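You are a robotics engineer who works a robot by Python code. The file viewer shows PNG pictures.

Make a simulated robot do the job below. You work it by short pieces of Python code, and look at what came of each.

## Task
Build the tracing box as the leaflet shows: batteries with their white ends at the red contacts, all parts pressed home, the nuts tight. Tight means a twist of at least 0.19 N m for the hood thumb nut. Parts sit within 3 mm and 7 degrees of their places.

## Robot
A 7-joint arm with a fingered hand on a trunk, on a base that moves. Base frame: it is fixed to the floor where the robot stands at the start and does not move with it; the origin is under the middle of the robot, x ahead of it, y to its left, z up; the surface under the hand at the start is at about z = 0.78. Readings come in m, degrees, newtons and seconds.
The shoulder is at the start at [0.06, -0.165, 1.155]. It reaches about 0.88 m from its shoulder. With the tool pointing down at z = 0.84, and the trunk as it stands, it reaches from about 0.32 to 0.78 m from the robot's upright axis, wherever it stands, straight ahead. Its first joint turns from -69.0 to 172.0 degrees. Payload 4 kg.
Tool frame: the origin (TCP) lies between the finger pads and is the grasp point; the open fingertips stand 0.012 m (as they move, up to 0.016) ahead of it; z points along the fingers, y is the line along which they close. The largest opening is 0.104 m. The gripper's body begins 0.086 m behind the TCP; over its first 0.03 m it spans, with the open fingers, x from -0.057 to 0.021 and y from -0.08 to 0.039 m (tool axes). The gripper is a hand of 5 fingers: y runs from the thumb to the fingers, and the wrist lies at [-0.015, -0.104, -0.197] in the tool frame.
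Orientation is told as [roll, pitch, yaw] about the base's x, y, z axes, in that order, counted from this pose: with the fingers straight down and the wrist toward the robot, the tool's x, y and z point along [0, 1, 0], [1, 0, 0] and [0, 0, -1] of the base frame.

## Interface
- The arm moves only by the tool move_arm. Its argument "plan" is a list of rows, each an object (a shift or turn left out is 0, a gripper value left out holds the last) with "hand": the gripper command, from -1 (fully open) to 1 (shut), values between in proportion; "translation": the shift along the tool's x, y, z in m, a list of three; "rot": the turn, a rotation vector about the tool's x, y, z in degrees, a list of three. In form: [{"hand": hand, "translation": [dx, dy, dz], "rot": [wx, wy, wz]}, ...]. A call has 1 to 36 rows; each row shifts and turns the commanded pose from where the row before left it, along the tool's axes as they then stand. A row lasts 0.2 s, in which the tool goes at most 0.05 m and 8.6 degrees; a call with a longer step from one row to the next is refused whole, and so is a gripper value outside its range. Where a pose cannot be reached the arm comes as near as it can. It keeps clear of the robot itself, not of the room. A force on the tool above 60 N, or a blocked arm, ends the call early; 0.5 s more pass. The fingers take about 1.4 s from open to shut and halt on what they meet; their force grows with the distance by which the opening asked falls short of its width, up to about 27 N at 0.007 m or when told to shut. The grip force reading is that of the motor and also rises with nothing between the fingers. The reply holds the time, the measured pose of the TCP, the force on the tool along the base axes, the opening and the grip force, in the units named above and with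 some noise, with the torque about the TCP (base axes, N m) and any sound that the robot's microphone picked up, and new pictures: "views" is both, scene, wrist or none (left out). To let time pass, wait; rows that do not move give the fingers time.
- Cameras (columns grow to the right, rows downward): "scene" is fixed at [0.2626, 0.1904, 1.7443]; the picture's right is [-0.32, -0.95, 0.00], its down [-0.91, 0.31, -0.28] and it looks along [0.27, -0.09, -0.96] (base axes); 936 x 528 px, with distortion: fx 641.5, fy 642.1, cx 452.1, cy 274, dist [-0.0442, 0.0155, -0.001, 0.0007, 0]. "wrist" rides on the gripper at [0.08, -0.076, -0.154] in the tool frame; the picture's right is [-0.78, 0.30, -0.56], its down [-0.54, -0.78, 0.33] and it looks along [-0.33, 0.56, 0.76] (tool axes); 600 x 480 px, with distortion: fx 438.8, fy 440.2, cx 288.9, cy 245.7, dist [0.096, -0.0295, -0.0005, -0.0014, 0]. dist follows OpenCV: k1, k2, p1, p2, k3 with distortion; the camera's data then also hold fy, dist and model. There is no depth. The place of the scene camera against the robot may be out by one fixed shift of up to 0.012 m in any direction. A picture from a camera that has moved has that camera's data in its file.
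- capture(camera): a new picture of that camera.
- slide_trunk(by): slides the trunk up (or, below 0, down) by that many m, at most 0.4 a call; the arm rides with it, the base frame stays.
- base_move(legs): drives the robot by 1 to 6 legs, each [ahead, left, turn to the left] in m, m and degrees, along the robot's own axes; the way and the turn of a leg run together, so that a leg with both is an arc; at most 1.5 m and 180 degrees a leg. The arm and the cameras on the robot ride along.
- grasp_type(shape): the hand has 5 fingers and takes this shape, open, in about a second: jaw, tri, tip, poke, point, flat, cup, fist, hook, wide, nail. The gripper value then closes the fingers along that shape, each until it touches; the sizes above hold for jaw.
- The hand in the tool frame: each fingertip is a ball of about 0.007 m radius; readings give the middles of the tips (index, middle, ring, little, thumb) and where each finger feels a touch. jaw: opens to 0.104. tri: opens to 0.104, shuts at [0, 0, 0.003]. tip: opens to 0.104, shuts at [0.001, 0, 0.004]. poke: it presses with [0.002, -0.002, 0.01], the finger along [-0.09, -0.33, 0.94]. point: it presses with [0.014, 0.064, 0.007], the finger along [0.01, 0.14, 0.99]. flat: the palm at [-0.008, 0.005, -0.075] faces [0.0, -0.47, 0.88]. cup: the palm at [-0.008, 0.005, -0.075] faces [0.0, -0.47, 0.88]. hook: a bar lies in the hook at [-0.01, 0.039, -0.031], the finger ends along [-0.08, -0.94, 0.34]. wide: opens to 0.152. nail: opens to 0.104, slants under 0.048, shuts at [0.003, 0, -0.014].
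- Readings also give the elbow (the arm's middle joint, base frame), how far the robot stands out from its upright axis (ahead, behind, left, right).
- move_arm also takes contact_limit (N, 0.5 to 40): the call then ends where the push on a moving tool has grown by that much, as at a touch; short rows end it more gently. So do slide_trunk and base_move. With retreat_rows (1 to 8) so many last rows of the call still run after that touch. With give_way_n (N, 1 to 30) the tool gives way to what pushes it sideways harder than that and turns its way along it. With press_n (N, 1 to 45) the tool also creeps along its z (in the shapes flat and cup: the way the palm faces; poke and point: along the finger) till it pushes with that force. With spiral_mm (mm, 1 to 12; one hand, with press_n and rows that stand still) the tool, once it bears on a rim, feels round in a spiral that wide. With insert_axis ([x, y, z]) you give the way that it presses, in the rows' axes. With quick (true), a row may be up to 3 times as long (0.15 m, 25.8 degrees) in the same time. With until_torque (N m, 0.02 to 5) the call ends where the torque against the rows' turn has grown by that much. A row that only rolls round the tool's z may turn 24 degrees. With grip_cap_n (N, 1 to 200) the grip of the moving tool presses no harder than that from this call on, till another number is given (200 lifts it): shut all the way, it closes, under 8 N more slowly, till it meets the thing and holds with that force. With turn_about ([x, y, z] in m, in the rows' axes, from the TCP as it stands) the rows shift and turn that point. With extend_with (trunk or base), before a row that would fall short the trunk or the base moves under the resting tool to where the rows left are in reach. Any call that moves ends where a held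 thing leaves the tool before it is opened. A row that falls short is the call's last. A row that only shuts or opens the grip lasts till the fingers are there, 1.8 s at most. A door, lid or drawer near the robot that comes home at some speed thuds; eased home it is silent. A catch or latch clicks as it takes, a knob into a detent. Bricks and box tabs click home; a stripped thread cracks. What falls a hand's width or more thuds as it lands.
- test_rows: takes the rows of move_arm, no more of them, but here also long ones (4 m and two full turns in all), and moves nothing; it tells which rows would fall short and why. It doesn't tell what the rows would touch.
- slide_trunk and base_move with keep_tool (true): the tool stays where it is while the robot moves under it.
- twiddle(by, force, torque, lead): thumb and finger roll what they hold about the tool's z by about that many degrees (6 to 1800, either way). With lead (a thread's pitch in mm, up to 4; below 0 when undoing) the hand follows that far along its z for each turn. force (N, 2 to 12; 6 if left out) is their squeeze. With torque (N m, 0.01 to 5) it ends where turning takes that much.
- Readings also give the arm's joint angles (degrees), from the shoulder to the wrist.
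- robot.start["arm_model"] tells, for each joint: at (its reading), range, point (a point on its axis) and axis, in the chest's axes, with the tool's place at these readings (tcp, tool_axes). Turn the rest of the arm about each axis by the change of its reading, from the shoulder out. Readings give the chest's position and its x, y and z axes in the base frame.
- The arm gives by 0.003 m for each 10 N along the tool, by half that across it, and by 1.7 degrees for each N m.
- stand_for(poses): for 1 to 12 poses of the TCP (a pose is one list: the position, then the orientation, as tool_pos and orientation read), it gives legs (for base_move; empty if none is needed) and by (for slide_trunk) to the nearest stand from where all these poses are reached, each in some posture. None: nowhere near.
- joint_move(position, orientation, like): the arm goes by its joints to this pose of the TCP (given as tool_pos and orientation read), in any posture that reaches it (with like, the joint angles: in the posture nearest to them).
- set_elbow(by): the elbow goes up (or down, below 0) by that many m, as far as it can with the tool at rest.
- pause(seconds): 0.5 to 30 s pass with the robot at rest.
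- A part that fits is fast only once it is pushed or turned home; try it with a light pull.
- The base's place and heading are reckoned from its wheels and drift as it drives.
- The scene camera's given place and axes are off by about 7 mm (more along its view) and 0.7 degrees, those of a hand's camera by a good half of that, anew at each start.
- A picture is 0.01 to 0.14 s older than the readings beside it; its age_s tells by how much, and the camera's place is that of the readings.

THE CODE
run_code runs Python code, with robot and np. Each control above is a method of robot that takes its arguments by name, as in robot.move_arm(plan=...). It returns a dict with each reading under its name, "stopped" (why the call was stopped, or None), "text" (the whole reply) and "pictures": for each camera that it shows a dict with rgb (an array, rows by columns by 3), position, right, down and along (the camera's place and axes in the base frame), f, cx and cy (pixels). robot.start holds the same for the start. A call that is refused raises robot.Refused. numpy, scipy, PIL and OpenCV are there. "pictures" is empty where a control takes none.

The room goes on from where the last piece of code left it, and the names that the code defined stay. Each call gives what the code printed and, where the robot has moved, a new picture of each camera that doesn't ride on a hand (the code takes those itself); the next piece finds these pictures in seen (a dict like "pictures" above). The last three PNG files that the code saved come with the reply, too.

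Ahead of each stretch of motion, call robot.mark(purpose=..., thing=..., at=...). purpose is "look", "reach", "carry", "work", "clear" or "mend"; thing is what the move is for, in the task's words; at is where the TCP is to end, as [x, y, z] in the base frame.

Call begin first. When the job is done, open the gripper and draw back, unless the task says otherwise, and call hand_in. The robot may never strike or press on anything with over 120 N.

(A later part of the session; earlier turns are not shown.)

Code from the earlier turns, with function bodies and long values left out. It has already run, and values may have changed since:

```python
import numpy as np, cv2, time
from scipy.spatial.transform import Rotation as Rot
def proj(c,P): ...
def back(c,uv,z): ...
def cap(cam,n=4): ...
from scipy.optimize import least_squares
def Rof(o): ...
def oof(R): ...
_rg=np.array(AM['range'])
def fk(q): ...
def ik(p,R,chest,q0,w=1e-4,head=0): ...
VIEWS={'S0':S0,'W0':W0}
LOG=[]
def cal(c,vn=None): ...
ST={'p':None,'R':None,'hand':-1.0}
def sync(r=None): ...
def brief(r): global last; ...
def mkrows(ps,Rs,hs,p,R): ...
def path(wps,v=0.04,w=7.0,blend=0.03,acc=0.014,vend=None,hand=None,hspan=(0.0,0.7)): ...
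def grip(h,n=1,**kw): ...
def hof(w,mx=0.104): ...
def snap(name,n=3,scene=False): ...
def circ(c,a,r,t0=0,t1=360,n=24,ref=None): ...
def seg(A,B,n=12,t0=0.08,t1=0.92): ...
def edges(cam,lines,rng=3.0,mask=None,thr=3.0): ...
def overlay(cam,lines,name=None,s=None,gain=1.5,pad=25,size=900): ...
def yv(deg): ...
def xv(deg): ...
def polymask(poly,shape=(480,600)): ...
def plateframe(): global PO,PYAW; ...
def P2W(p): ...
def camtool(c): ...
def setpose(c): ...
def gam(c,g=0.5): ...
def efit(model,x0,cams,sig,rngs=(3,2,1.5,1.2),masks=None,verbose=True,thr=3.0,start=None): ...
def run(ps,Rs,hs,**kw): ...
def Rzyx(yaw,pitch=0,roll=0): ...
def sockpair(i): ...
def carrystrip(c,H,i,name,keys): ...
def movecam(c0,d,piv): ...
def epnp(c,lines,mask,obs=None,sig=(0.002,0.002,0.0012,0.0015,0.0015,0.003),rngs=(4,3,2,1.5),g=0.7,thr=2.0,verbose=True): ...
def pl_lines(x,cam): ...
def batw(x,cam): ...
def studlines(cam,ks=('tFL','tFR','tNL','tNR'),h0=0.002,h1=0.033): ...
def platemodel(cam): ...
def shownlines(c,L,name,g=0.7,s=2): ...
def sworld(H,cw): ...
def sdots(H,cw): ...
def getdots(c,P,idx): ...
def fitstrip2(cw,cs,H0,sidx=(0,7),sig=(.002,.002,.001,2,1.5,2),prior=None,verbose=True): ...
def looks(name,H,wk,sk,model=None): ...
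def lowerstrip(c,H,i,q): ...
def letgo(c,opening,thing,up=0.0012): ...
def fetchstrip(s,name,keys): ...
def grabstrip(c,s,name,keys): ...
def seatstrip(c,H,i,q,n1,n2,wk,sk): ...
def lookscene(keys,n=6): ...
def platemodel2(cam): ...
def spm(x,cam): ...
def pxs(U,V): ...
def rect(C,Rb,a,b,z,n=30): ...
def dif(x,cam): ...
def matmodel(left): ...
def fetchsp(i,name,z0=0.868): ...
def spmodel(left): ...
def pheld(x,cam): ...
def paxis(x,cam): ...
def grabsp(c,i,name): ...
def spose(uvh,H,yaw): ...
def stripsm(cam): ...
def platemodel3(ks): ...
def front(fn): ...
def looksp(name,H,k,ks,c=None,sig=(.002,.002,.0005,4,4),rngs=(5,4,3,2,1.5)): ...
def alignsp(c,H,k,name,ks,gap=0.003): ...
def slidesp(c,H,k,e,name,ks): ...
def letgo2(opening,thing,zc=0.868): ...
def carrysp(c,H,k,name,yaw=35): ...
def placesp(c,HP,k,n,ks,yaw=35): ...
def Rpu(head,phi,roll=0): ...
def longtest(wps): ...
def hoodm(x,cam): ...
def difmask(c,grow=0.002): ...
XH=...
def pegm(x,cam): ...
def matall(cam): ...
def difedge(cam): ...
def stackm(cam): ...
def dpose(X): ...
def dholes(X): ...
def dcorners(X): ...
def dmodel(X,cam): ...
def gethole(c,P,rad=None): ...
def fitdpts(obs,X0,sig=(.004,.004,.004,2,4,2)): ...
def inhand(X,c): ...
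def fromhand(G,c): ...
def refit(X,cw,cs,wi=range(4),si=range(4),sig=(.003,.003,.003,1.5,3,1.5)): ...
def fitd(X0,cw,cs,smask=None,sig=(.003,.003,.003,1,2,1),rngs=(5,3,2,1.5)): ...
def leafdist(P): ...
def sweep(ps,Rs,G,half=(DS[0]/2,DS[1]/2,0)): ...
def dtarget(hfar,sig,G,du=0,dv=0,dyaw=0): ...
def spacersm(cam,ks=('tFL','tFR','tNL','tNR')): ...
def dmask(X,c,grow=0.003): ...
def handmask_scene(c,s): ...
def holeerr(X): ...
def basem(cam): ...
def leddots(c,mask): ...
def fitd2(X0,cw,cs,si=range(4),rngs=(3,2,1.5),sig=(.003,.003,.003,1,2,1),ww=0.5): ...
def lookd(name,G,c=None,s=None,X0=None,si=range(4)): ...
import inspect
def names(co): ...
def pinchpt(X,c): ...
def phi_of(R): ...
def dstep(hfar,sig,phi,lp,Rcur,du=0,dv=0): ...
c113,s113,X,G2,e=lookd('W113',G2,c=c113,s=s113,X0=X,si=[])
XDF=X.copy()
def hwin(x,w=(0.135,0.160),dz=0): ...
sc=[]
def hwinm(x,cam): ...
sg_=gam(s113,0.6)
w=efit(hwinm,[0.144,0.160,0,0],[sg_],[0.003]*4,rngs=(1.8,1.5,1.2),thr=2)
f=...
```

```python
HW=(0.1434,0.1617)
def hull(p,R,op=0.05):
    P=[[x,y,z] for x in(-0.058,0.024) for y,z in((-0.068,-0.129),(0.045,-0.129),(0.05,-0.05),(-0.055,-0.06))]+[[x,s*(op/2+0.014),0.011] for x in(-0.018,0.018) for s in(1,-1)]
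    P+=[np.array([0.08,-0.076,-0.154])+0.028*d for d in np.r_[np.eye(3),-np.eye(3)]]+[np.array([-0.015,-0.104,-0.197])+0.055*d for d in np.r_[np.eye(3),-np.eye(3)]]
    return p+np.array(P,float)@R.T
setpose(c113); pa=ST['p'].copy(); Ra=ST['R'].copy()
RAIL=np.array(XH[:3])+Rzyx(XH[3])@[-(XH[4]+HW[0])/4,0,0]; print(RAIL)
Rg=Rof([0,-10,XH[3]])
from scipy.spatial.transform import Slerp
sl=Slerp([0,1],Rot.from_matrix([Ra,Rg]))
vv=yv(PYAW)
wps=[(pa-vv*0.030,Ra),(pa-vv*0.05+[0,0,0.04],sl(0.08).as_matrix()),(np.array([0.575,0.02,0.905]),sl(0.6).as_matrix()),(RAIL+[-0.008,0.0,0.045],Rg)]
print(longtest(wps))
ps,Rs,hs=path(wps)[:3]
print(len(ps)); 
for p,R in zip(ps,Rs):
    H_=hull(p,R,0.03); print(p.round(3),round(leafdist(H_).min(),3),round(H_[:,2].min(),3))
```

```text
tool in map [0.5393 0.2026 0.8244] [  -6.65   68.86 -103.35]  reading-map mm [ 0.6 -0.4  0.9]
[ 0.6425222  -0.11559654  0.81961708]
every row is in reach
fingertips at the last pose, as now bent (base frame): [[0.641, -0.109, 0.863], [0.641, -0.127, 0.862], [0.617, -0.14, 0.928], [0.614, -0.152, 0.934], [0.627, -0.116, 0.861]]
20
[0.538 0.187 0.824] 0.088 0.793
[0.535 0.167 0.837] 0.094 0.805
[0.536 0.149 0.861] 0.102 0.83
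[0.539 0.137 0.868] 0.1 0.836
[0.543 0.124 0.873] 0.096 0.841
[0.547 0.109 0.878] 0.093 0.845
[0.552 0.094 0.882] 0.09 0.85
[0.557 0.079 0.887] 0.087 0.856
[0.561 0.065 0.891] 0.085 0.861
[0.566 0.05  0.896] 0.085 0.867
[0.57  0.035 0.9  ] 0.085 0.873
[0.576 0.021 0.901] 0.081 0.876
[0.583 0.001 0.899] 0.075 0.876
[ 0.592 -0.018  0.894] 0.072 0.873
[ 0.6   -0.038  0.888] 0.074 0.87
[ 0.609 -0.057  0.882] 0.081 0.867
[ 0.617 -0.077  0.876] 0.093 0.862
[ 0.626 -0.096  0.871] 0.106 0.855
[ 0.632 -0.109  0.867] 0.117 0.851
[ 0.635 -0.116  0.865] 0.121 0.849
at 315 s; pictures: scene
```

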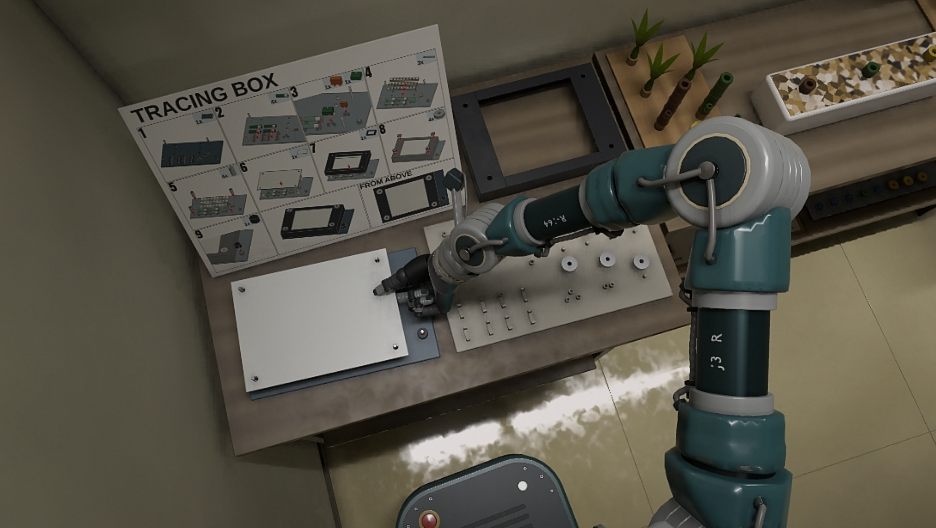

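```python
for uv in [(428,41),(505,110),(555,180),(590,215)]: print(back(c113,uv,0.797).round(3))
def pitched(R,d): return Rot.from_rotvec(-np.radians(d)*xv(PYAW)).as_matrix()@R
robot.mark(purpose='clear',thing='diffuser plate',at=[float(v) for v in pa-vv*0.04])
r=grip(hof(0.015))
print(last['opening'],last['fingertips'])
```

```text
[0.567 0.084 0.797]
[0.528 0.088 0.797]
[0.49  0.097 0.797]
[0.464 0.101 0.797]
time_s: 317.0 | tool_pos: [0.5397, 0.2021, 0.8253] | orientation: [-6.8, 68.7, -103.7] | wrist_force: [0.5, 0.5, 0.9] | mean force: [-0.12, -0.1, 0.32] | torque: [-0.01, 0.03, 0.0] | opening: 0.0138 | gripper_force: 0.0 | fingertips: [[0.009, 0.0139, 0.0046], [-0.0092, 0.0142, 0.0043], [-0.0241, -0.0055, -0.0583], [-0.0372, -0.0074, -0.0635], [-0.0005, -0.0146, 0.0034]] | touch: [-, [-0.0075, 0.051, -0.0281], -, -, -] | joint angles: [112.0, 23.1, -146.9, 106.2, -31.2, 14.1, -58.0] | elbow: [0.4099, -0.1249, 1.238] | joints allow a turn about the tool's z of: [300.0, 0.0]
   err mm [ 0.4 -0.5  0.9] deg [-0.14  0.09 -0.21]
0.0138 [[0.009, 0.0139, 0.0046], [-0.0092, 0.0142, 0.0043], [-0.0241, -0.0055, -0.0583], [-0.0372, -0.0074, -0.0635], [-0.0005, -0.0146, 0.0034]]
at 317 s; pictures: scene
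```

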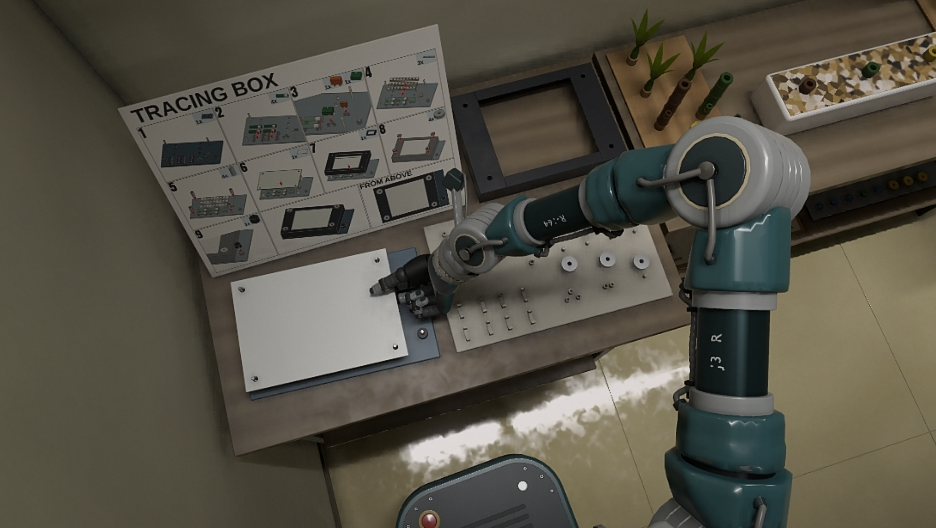

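```python
Rb1=pitched(Ra,7); Rb2=pitched(Ra,12); Rb3=pitched(Ra,16)
ps=[pa+[0,0,0.001]-vv*0.001,pa+[0,0,0.0015]-vv*0.007,pa+[0,0,0.0015]-vv*0.018,pa+[0,0,0.002]-vv*0.030,pa+[0,0,0.005]-vv*0.040]
Rs=[pitched(Ra,4),pitched(Ra,8),pitched(Ra,11),pitched(Ra,13),pitched(Ra,16)]
sl=Slerp([0,1],Rot.from_matrix([Rs[-1],Rg]))
hov=RAIL+[-0.004,0.0,0.030]
wps=[(pa-vv*0.055+[0,0,0.035],sl(0.12).as_matrix()),(np.array([0.578,0.02,0.895]),sl(0.62).as_matrix()),(hov+[-0.008,0.01,0.02],sl(0.97).as_matrix()),(hov,Rg)]
keep=dict(ST); ST['p']=ps[-1]; ST['R']=Rs[-1]
p2,R2,h2=path(wps,hand=hof(0.05),hspan=(0.25,0.8))[:3]; ST.update(keep)
PS=ps+list(p2); RS=Rs+list(R2); HS=[None]*5+list(h2)
print(len(PS)); print(robot.test_rows(plan=mkrows(PS,RS,HS,ST['p'],ST['R']))['text'])
for p,R,h in zip(PS,RS,HS): print(p.round(3),round(leafdist(hull(p,R)).min(),3),(p+R@[-0.0075,0.051,-0.0281]).round(3),h)
```

```text
23
every row is in reach
fingertips at the last pose, as now bent (base frame): [[0.653, -0.108, 0.848], [0.652, -0.126, 0.848], [0.62, -0.14, 0.906], [0.616, -0.152, 0.911], [0.623, -0.115, 0.844]]
[0.539 0.202 0.825] 0.084 [0.524 0.156 0.791] None
[0.539 0.196 0.826] 0.085 [0.523 0.148 0.795] None
[0.537 0.185 0.826] 0.086 [0.522 0.135 0.798] None
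[0.536 0.173 0.826] 0.087 [0.521 0.123 0.8  ] None
[0.535 0.163 0.829] 0.09 [0.519 0.111 0.806] None
[0.535 0.16  0.836] 0.092 [0.522 0.107 0.813] None
[0.534 0.153 0.848] 0.097 [0.526 0.099 0.827] None
[0.537 0.14  0.859] 0.098 [0.534 0.084 0.841] None
[0.54  0.127 0.865] 0.095 [0.544 0.071 0.85 ] None
[0.546 0.112 0.869] 0.09 [0.556 0.055 0.859] 0.6775446775446774
[0.551 0.096 0.874] 0.086 [0.567 0.04  0.867] 0.6095571095571095
[0.557 0.08  0.878] 0.081 [0.578 0.025 0.876] 0.5415695415695414
[0.563 0.064 0.883] 0.077 [0.588 0.011 0.884] 0.4735819735819735
[0.568 0.048 0.887] 0.074 [ 0.599 -0.002  0.893] 0.4055944055944055
[0.574 0.032 0.891] 0.069 [ 0.608 -0.015  0.901] 0.33760683760683746
[0.581 0.014 0.892] 0.065 [ 0.619 -0.028  0.907] 0.2696192696192695
[ 0.59  -0.008  0.889] 0.063 [ 0.631 -0.046  0.908] 0.20163170163170163
[ 0.599 -0.031  0.885] 0.067 [ 0.642 -0.064  0.908] 0.13364413364413363
[ 0.609 -0.053  0.88 ] 0.077 [ 0.653 -0.081  0.907] 0.06565656565656552
[ 0.618 -0.076  0.876] 0.092 [ 0.663 -0.097  0.906] 0.038461538461538325
[ 0.626 -0.095  0.871] 0.105 [ 0.672 -0.11   0.905] 0.038461538461538325
[ 0.634 -0.11   0.861] 0.117 [ 0.679 -0.122  0.897] 0.038461538461538325
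[ 0.639 -0.116  0.85 ] 0.119 [ 0.683 -0.126  0.886] 0.038461538461538325
at 317 s; pictures: scene
```

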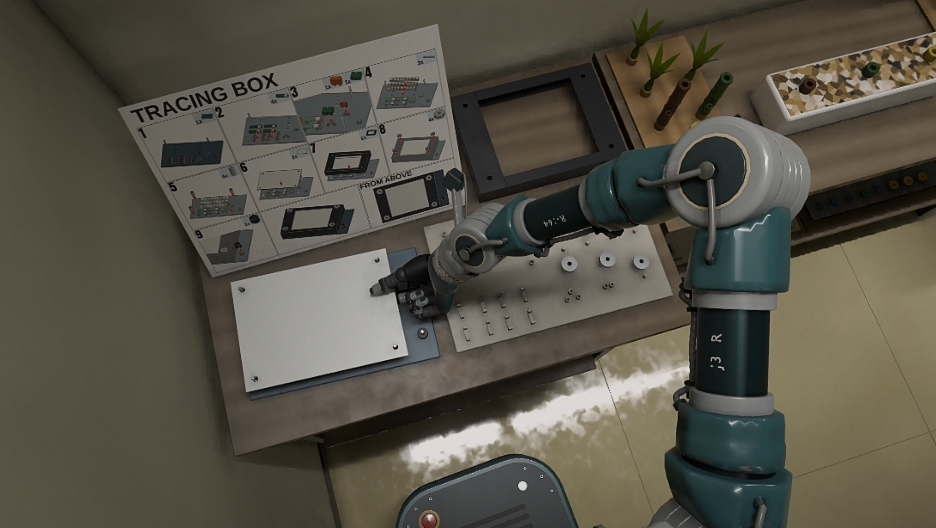

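```python
robot.mark(purpose='clear',thing='diffuser plate',at=[float(v) for v in PS[6]])
r=run(PS[:7],RS[:7],HS[:7])
print(r['stopped'])
if r['stopped'] is None:
    robot.mark(purpose='reach',thing='hood frame',at=[float(v) for v in RAIL])
    r=run(PS[7:]+[PS[-1]],RS[7:]+[RS[-1]],HS[7:]+[HS[-1]])
    c114=cal(snap('W114',4)); s114=cal(cap('scene',6))
    shownlines(c114,hoodm(XH,c114)+hwin(XH,HW),'a.png',0.5)
    overlay(gam(s114,0.9),dmodel(XDF,s114),'b.png',gain=1.2,size=1100,pad=8)
```

```text
time_s: 319.0 | tool_pos: [0.5331, 0.153, 0.8504] | orientation: [2.1, 49.5, -90.2] | wrist_force: [0.3, 0.4, -0.7] | torque: [-0.02, 0.03, 0.03] | opening: 0.0144 | gripper_force: 0.1 | fingertips: [[0.009, 0.0139, 0.0046], [-0.0093, 0.0155, 0.0044], [-0.0242, -0.0073, -0.0553], [-0.0361, -0.0084, -0.0616], [-0.0005, -0.0146, 0.0034]] | joint angles: [120.0, 23.9, -143.9, 109.9, -64.6, 33.7, -28.5] | elbow: [0.3914, -0.128, 1.2802] | joints allow a turn about the tool's z of: [230.0, -230.0]
   err mm [-0.9 -0.4  2.7] deg [ 0.16  0.26 -0.26]
None
time_s: 322.7 | tool_pos: [0.6372, -0.1166, 0.8502] | orientation: [0.0, -9.8, -3.5] | wrist_force: [-0.8, 0.8, -0.6] | torque: [0.0, 0.01, 0.01] | opening: 0.0496 | gripper_force: 0.1 | fingertips: [[0.0089, 0.0311, 0.0041], [-0.0087, 0.0319, 0.0043], [-0.0242, -0.0073, -0.0553], [-0.0361, -0.0084, -0.0616], [0.0, -0.0326, 0.0027]] | joint angles: [98.5, 65.2, -120.9, 108.1, -144.8, 43.2, -102.4] | elbow: [0.273, -0.3047, 1.1577] | joints allow a turn about the tool's z of: [320.0, -30.0]
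   err mm [-1.3 -1.   0.6] deg [0.01 0.2  0.03]
mount [ 0.0811 -0.0769 -0.155 ] [-0.07  0.    0.01]
at 323 s; pictures: scene, a.png, b.png
```

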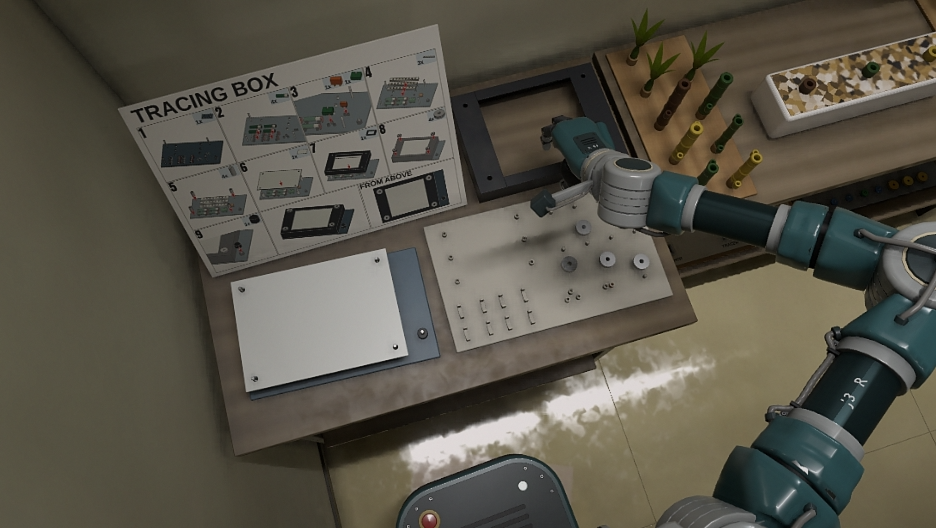

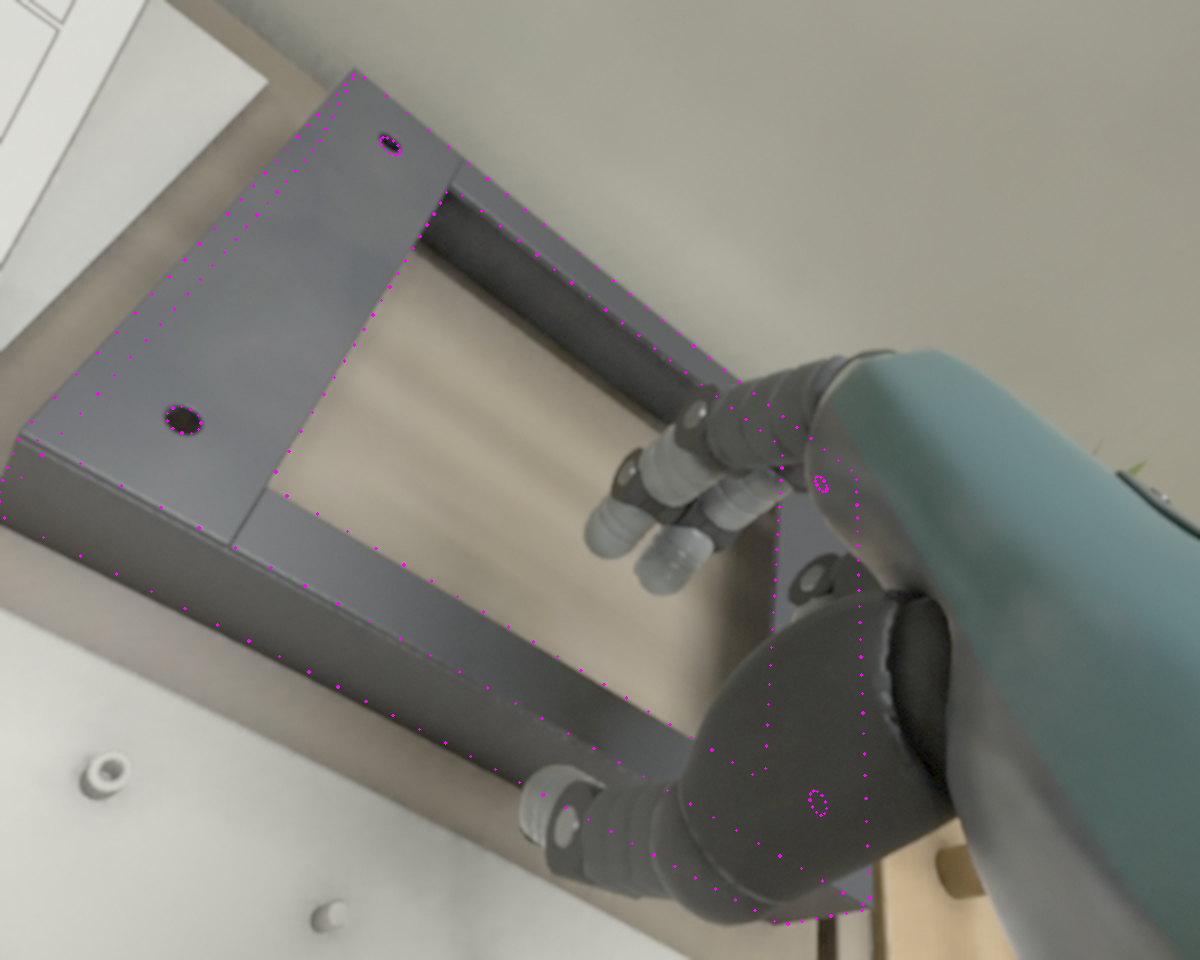

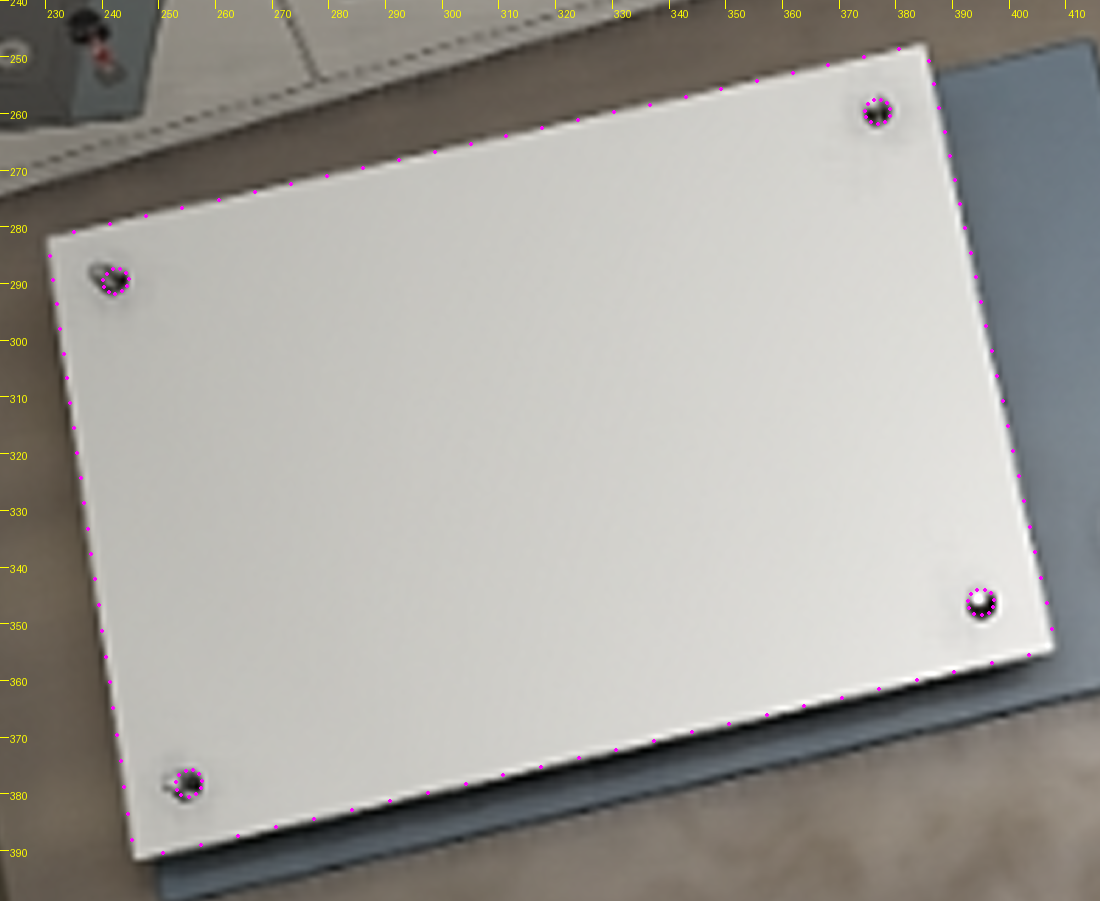

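```python
C=np.array(XH[:3]); Rb=Rzyx(XH[3])
L=[seg(C+Rb@[HW[0]/2,0.0,-d],C+Rb@[HW[0]/2,0.08,-d],8) if 0 else np.linspace(C+Rb@[HW[0]/2,0.0,-d],C+Rb@[HW[0]/2,0.08,-d],8) for d in (0,0.003,0.006)]
overlay(gam(c114,0.45),L,'a.png',gain=1.3,size=1200,pad=15)
L=[np.linspace(C+Rb@[-XH[4]/2,0.07,-d],C+Rb@[-XH[4]/2,0.1244,-d],6) for d in (0,0.003,0.006)]
overlay(gam(c114,0.45),L,'b.png',gain=1.3,size=1200,pad=25)
sync()
Rf=Rof([0,-10,PYAW]); pf=P2W([-0.0809,0,0.06]); print(pf)
g=RAIL+[0,0,0.002]
for z in(0.90,0.93):
  for x in(0.52,0.50):
    w=[(g,Rg),(np.r_[g[:2],0.86],Rg),(np.array([x+0.01,-0.08,z]),Rg),(np.array([x,0.03,z]),Rg),(np.array([0.47,0.2,z]),Rf),(np.r_[pf[:2],z],Rf),(P2W([-0.0809,0,0.04]),Rf)]
    print(z,x,longtest(w))
print([ (k,v) for k,v in list(LOG[-60:][0].items())][:5] if isinstance(LOG[-1],dict) else LOG[-1][0] )
```

```text
[0.45133801 0.3146702  0.84907245]
0.9 0.52 every row is in reach
fingertips at the last pose, as now bent (base frame): [[0.486, 0.321, 0.829], [0.484, 0.303, 0.829], [0.434, 0.293, 0.881], [0.43, 0.282, 0.887], [0.421, 0.319, 0.819]]
0.9 0.5 every row is in reach
fingertips at the last pose, as now bent (base frame): [[0.486, 0.321, 0.829], [0.484, 0.303, 0.829], [0.434, 0.293, 0.88], [0.43, 0.282, 0.887], [0.421, 0.319, 0.819]]
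0.93 0.52 every row is in reach
fingertips at the last pose, as now bent (base frame): [[0.486, 0.321, 0.829], [0.484, 0.303, 0.829], [0.434, 0.293, 0.88], [0.43, 0.282, 0.887], [0.421, 0.319, 0.819]]
0.93 0.5 every row is in reach
fingertips at the last pose, as now bent (base frame): [[0.486, 0.321, 0.829], [0.484, 0.303, 0.829], [0.434, 0.293, 0.88], [0.43, 0.282, 0.887], [0.421, 0.319, 0.819]]
[('stopped', None), ('text', "time_s: 187.9\ntool_pos: [0.5226, 0.0298, 0.8052]\norientation: [0.2, -2.9, -6.0]\nwrist_force: [0.0, 0.1, 0.0]\nmean force: [0.05, 0.15, -0.31]\ntorque: [0.02, -0.02, -0.03]\nopening: 0.0251\ngripper_force: 0.1\nshape: tip\nfingertips: [[0.0, 0.0191, 0.0038], [-0.0091, -0.0045, -0.0478], [-0.0255, -0.0067, -0.0549], [-0.0368, -0.0083, -0.0616], [-0.0001, -0.0204, 0.0023]]\njoint angles: [63.0, 54.7, -91.0, 126.0, 22.9, -76.5, 88.0]\nelbow: [0.3003, -0.2673, 1.0603]\njoints allow a turn about the tool's z of: [90.0, -60.0]\ntrunk travel left (down, up): [-0.649, 0.261]\nrobot x, y, heading: [0.0475, 0.162, 0.2]\nstands out: [0.518, 0.24, 0.24, 0.497]\nchest position: [0.0512, 0.1588, 1.155]\nchest axes: [[1.0, 0.0038, -0.0021], [-0.0038, 1.0, 0.0027], [0.0021, -0.0027, 1.0]]"), ('time_s', 187.9), ('tool_pos', [0.5226, 0.0298, 0.8052]), ('orientation', [0.2, -2.9, -6.0])]
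at 323 s; pictures: scene, a.png, b.png
```

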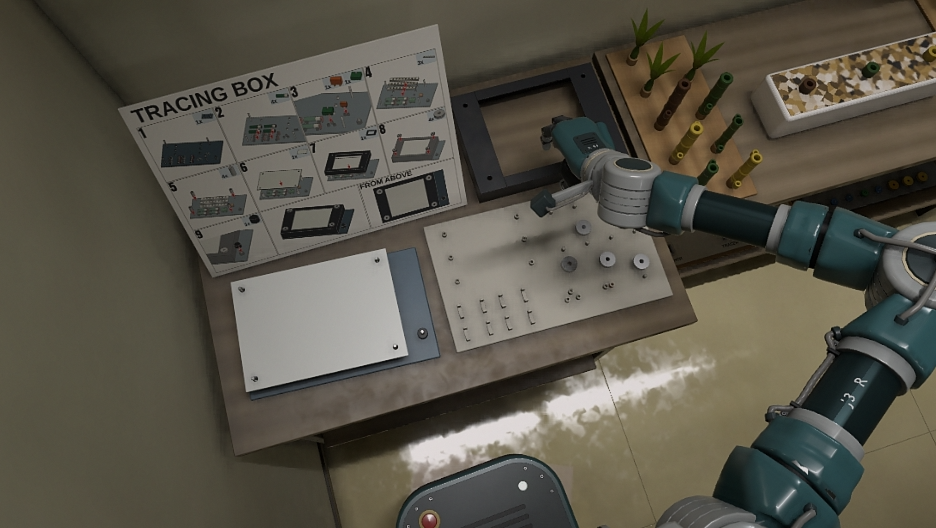

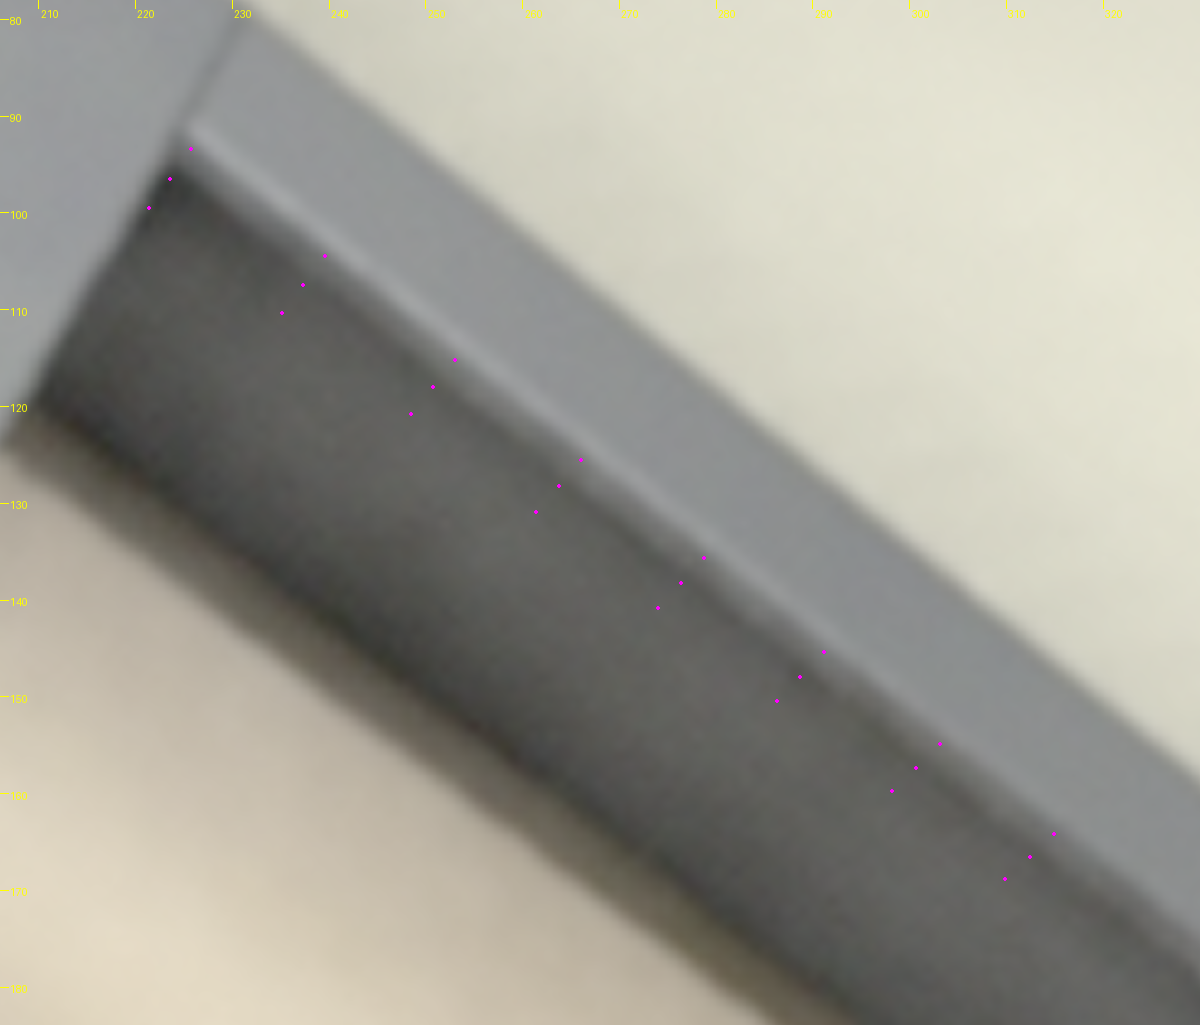

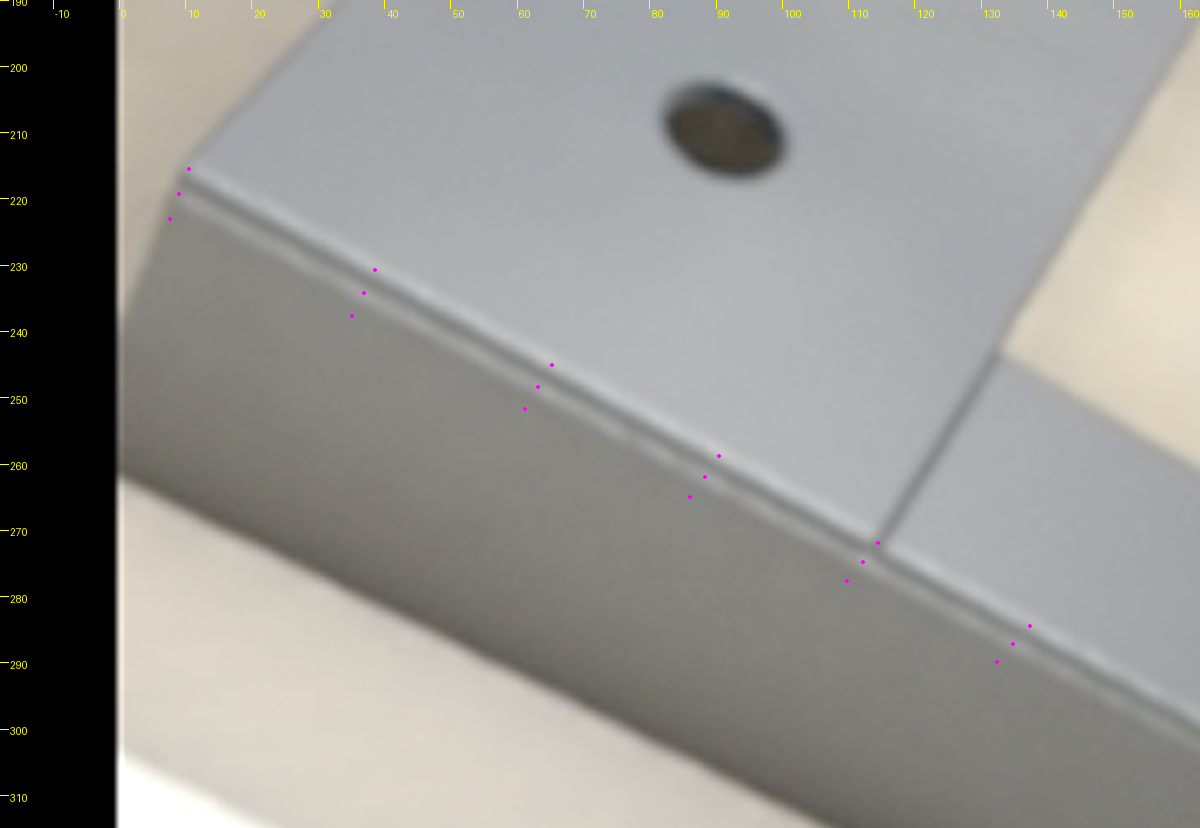

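```python
q=np.array(last['joint angles']); ch=np.array(last['chest position'])
w=[(g,Rg),(np.r_[g[:2],0.86],Rg),(np.array([0.56,-0.1,0.89]),Rg),(np.array([0.51,-0.06,0.9]),Rg),(np.array([0.50,0.03,0.9]),Rg),(np.array([0.48,0.12,0.9]),Rf),(np.array([0.47,0.2,0.9]),Rf),(np.r_[pf[:2],0.89],Rf),(P2W([-0.0809,0,0.04]),Rf)]
for p,R in w:
    o=ik(p,R,ch,q); q=np.array(o[0] if isinstance(o,tuple) else o); print(p.round(3),np.round(q,0),o[1:] if isinstance(o,tuple) else '')
HT=0.003; HH=0.0346
def hpose(X): return np.array(X[:3]),Rzyx(X[3],X[4],X[5])
HHOLE=np.array([[-0.068,-0.103,0],[0.068,-0.103,0],[-0.068,0.103,0],[0.068,0.103,0]])
def hmodel(X,cam,holes=True):
    C,Rb=hpose(X); L=[]; o=Rb.T@(cam['position']-C); a,b=XH[4]/2,XH[5]/2
    def ln(p,q,n): return C+np.linspace(np.array(p,float),np.array(q,float),n+2)[1:-1]@Rb.T
    for s in(1,-1):
        vis=s*o[0]>a
        L.append(ln([s*a,-b,-HH if vis else 0],[s*a,b,-HH if vis else 0],30))
        if vis: L.append(ln([s*a,-b,-0.0005],[s*a,b,-0.0005],30))
        vis=s*o[1]>b
        L.append(ln([-a,s*b,-HH if vis else 0],[a,s*b,-HH if vis else 0],22))
        if vis: L.append(ln([-a,s*b,-0.0005],[a,s*b,-0.0005],22))
    a2,b2=HW[0]/2,HW[1]/2
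    for s in(1,-1):
        if s*o[0]>a2: L.append(ln([s*a2,-b2,0],[s*a2,b2,0],20))
        if s*o[1]>b2: L.append(ln([-a2,s*b2,0],[a2,s*b2,0],20))
        elif abs(o[1]-s*b2)/abs(o[2])<0.35: L.append(ln([-a2,s*b2,-HT/2],[a2,s*b2,-HT/2],20))
    for sa in(1,-1):
        for sb in(1,-1):
            if (sa*o[0]>a)!=(sb*o[1]>b): L.append(ln([sa*a,sb*b,0],[sa*a,sb*b,-HH],5))
    if holes: L+=[circ(C+Rb@h,Rb[:,2],0.0036,n=12) for h in HHOLE]
    return L
HMh=polymask([(255,405),(262,380),(295,378),(340,385),(350,350),(380,310),(375,262),(350,285),(335,300),(300,285),(288,270),(305,225),(350,190),(420,172),(475,170),(600,255),(600,480),(490,480),(470,425),(380,468),(330,455),(275,440)],(480,600))
XH6=np.r_[XH[:4],0,0]
c114b=epnp(c114,lambda c:hmodel(XH6,c),HMh,rngs=(4,3,2,1.5),g=0.5,thr=1.5)
print(camtool(c114b)[0].round(4),oof(camtool(c114b)[1]).round(2))
shownlines(c114b,hmodel(XH6,c114b),'a.png',0.5)
```

```text
[ 0.643 -0.116  0.822] [  79.   65. -102.  104. -148.   44. -107.] (np.float64(1.575114291503382e-06), np.float64(0.0006269550579468012))
[ 0.643 -0.116  0.86 ] [  70.   67.  -84.  107. -142.   51. -118.] (np.float64(1.0232542613279229e-06), np.float64(0.00043093306325008783))
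[ 0.56 -0.1   0.89] [  62.   77.  -74.  126. -144.   59. -114.] (np.float64(3.479138172403425e-07), np.float64(0.0006014160956091737))
[ 0.51 -0.06  0.9 ] [  59.   77.  -71.  137. -148.   69. -107.] (np.float64(5.140124812712037e-07), np.float64(0.0009250397739241882))
[0.5  0.03 0.9 ] [  80.   59.  -96.  140. -151.   83.  -90.] (np.float64(3.5603387398858047e-06), np.float64(0.0011704646026573272))
[0.48 0.12 0.9 ] [  99.   33. -114.  138. -142.   92.  -62.] (np.float64(1.144916738768373e-06), np.float64(0.000943216982916266))
[0.47 0.2  0.9 ] [ 102.   15. -114.  131. -134.   94.  -52.] (np.float64(8.528012147949529e-06), np.float64(0.0015828593422381933))
[0.451 0.315 0.89 ] [ 101.   -7. -111.  115. -126.   96.  -48.] (np.float64(6.256058660735336e-06), np.float64(0.0010641459180996923))
[0.451 0.315 0.829] [  95.  -10. -119.  111. -132.   93.  -44.] (np.float64(2.5171712648483937e-07), np.float64(0.000644672312695343))
epnp n 129 med 0.27 mm [ 2.7 -0.4 -2.9] deg [-0.08 -0.13 -0.13] {}
[ 0.6386 -0.116   0.8478] [-0.08 -9.89 -3.67]
at 323 s; pictures: a.png
```

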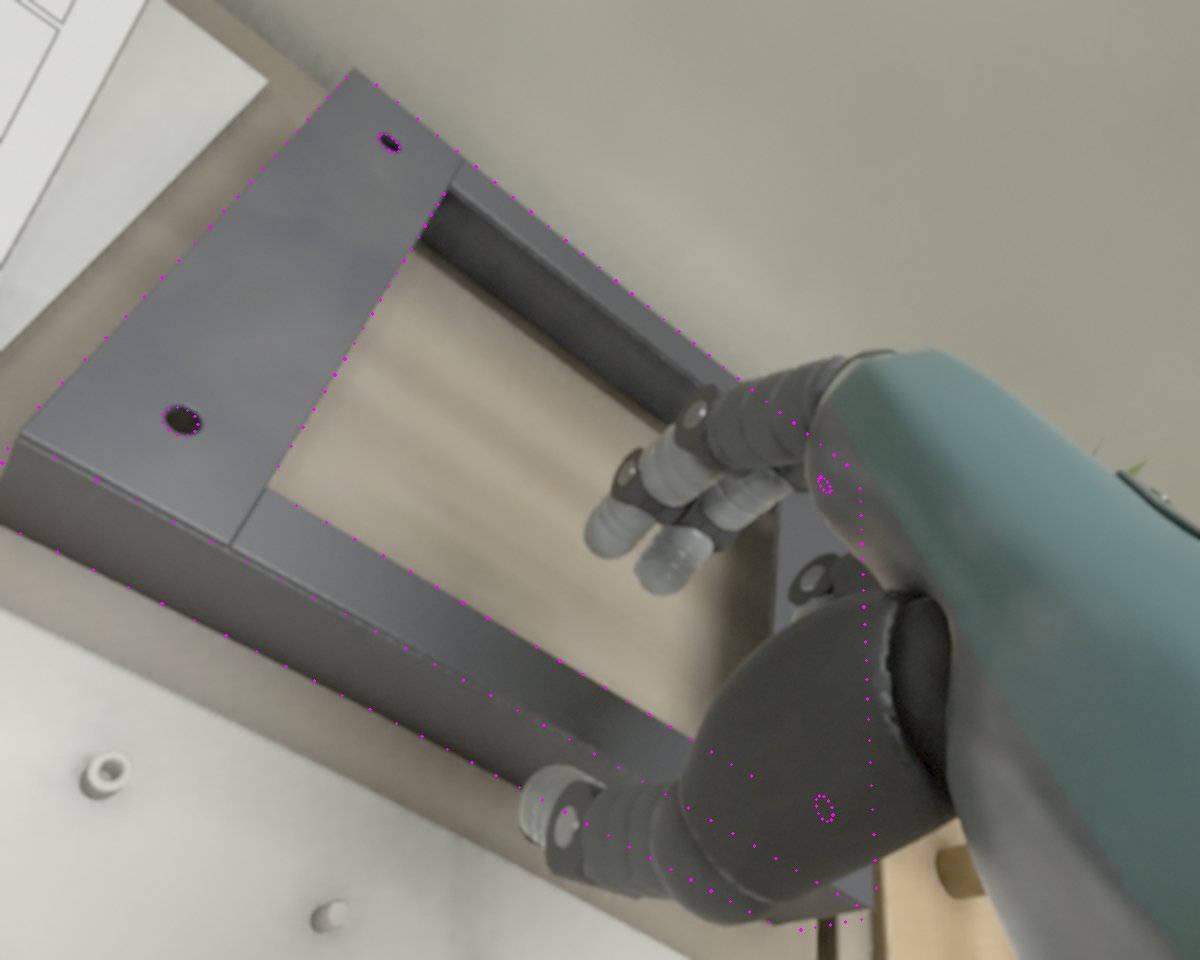

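```python
def hmodel(X,cam,holes=True):
    C,Rb=hpose(X); L=[]; o=Rb.T@(cam['position']-C); a,b=XH[4]/2,XH[5]/2
    def ln(p,q,n): return C+np.linspace(np.array(p,float),np.array(q,float),n+2)[1:-1]@Rb.T
    for s in(1,-1):
        vis=s*o[0]>a
        L.append(ln([s*a,-b,-HH if vis else -0.0003],[s*a,b,-HH if vis else -0.0003],60))
        vis=s*o[1]>b
        L.append(ln([-a,s*b,-HH if vis else -0.0003],[a,s*b,-HH if vis else -0.0003],44))
    a2,b2=HW[0]/2,HW[1]/2
    for s in(1,-1):
        d=-0.0003 if s*o[0]>a2 else -HT+0.0003
        if s*o[0]>a2: L.append(ln([s*a2,-b2,d],[s*a2,b2,d],30))
        d=-0.0003 if s*o[1]>b2 else -HT+0.0003
        L.append(ln([-a2,s*b2,d],[a2,s*b2,d],30))
    for sa in(1,-1):
        for sb in(1,-1):
            if (sa*o[0]>a)!=(sb*o[1]>b): L.append(ln([sa*a,sb*b,0],[sa*a,sb*b,-HH],10))
    if holes: L+=[circ(C+Rb@h,Rb[:,2],0.0038,n=12) for h in HHOLE]
    return L
HMh=polymask([(255,405),(262,380),(295,378),(340,385),(350,350),(383,316),(398,300),(400,275),(405,255),(385,254),(350,285),(335,300),(300,285),(288,270),(305,225),(350,190),(420,172),(475,170),(600,255),(600,480),(490,480),(470,420),(440,431),(410,441),(380,455),(370,468),(330,455),(275,440)],(480,600))
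c114b=epnp(c114,lambda c:hmodel(XH6,c),HMh,rngs=(4,3,2,1.5),g=0.5,thr=1.5)
print(camtool(c114b)[0].round(4),oof(camtool(c114b)[1]).round(2))
shownlines(c114b,hmodel(XH6,c114b),'a.png',0.5)
Xs=efit(hmodel,XH6,[gam(s113,0.6)],(.003,.003,.001,1,0.01,0.01),rngs=(2,1.5,1.2),thr=2); print(Xs-XH6)
```

```text
epnp n 216 med 0.23 mm [ 3.2 -0.4 -3.9] deg [-0.   -0.23 -0.17] {}
[ 0.639  -0.116   0.8469] [ 0.   -9.98 -3.72]
efit n [298] med px 0.26 [ 7.2230e-01 -1.2000e-01  8.2130e-01 -3.4444e+00 -9.0000e-04  9.0000e-04]
[-0.00093955  0.00052596  0.00172089  0.08269966 -0.00094624  0.00087782]
at 323 s; pictures: a.png
```

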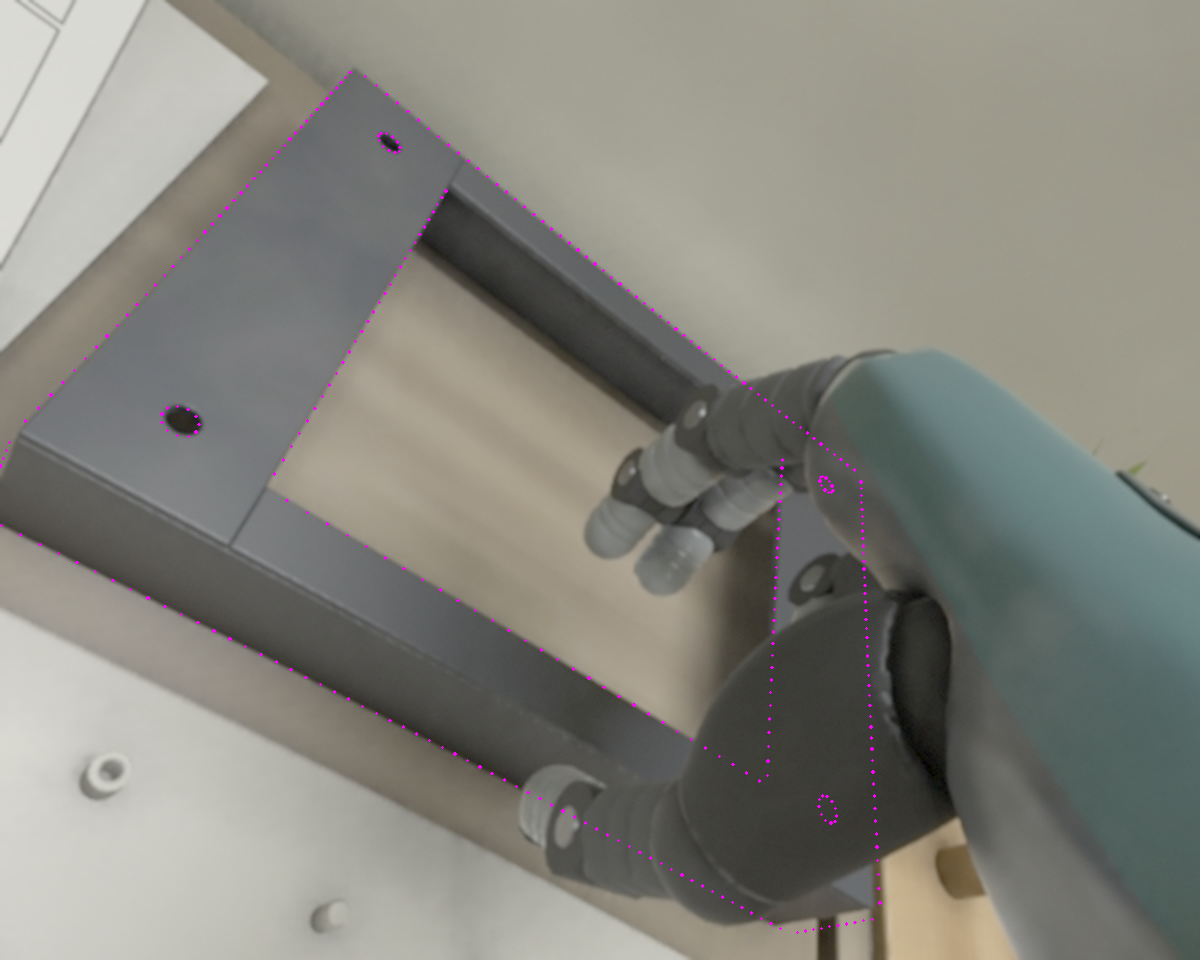

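```python
def hmodel(X,cam,holes=True,D=None):
    a,b,a2,b2,HH_=(HD if D is None else D)
    C,Rb=hpose(X); L=[]; o=Rb.T@(cam['position']-C)
    def ln(p,q,n): return C+np.linspace(np.array(p,float),np.array(q,float),n+2)[1:-1]@Rb.T
    for s in(1,-1):
        vis=s*o[0]>a
        L.append(ln([s*a,-b,-HH_ if vis else -0.0003],[s*a,b,-HH_ if vis else -0.0003],60))
        vis=s*o[1]>b
        L.append(ln([-a,s*b,-HH_ if vis else -0.0003],[a,s*b,-HH_ if vis else -0.0003],44))
    for s in(1,-1):
        d=-0.0003 if s*o[0]>a2 else -HT+0.0003
        if s*o[0]>a2: L.append(ln([s*a2,-b2,d],[s*a2,b2,d],30))
        d=-0.0003 if s*o[1]>b2 else -HT+0.0003
        L.append(ln([-a2,s*b2,d],[a2,s*b2,d],30))
    for sa in(1,-1):
        for sb in(1,-1):
            if (sa*o[0]>a)!=(sb*o[1]>b): L.append(ln([sa*a,sb*b,0],[sa*a,sb*b,-HH_],10))
    if holes: L+=[circ(C+Rb@h,Rb[:,2],0.0038,n=12) for h in HHOLE]
    return L
HD=np.array([0.0901,0.12444,0.0717,0.08085,0.0346])
cw0={k:v for k,v in c114.items() if k!='rgb'}; imgw=gam(c114,0.5)['rgb']; ss=gam(s113,0.6); piv=camtool(c114)[0]
sig=np.r_[0.002,0.002,0.002,0.002,0.002,0.003, 0.002,0.002,0.002,0.5, [0.0015]*5]
def unpack(z):
    d=z*sig; cc=movecam(cw0,d[:6],piv); X=XH6+np.r_[d[6:10],0,0]; return cc,X,HD+d[10:]
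z=np.zeros(15)
for rg in (4,3,2,1.5,1.5):
    cc,X,D=unpack(z); cw=dict(cc,rgb=imgw)
    Ew=edges(cw,hmodel(X,cc,D=D),rg,HMh,1.5); Es=edges(ss,hmodel(X,ss,D=D),rg*0.6,None,2)
    def f(z):
        cc,X,D=unpack(z); Lw=[proj(cc,l) for l in hmodel(X,cc,D=D)]; Ls=[proj(ss,l) for l in hmodel(X,ss,D=D)]
        rw=np.array([(Lw[li][j]-q)@n*w for li,j,q,n,w in Ew]); rs=np.array([(Ls[li][j]-q)@n*w for li,j,q,n,w in Es])
        f.d=(np.median(np.abs(rw)),np.median(np.abs(rs))); r=np.r_[rw/0.8,rs/0.5]
        return np.r_[np.sign(r)*np.sqrt(np.log1p(r*r)),z,(X[2]-D[4]-0.785)/0.0007]
    z=least_squares(f,z).x
cc,X,D=unpack(z); print(f.d,(z*sig*1000).round(1),X,D*1000); cc['rgb']=c114['rgb']; print(camtool(cc)[0].round(4),oof(camtool(cc)[1]).round(2))
shownlines(cc,hmodel(X,cc,D=D),'a.png',0.5)
```

```text
(np.float64(0.13056083009827923), np.float64(0.14645658220704852)) [-0.7  0.6  3.2  0.2  4.1 -1.2 -1.5  0.3  4.2 88.6 -0.6  1.1  0.5  0.5
  4.5] [ 0.72178822 -0.12026648  0.82381538 -3.43848573  0.          0.        ] [ 89.4668212  125.55063981  72.20679826  81.356373    39.13334106]
[ 0.6351 -0.1151  0.8539] [-0.01 -9.51 -3.61]
at 323 s; pictures: a.png
```

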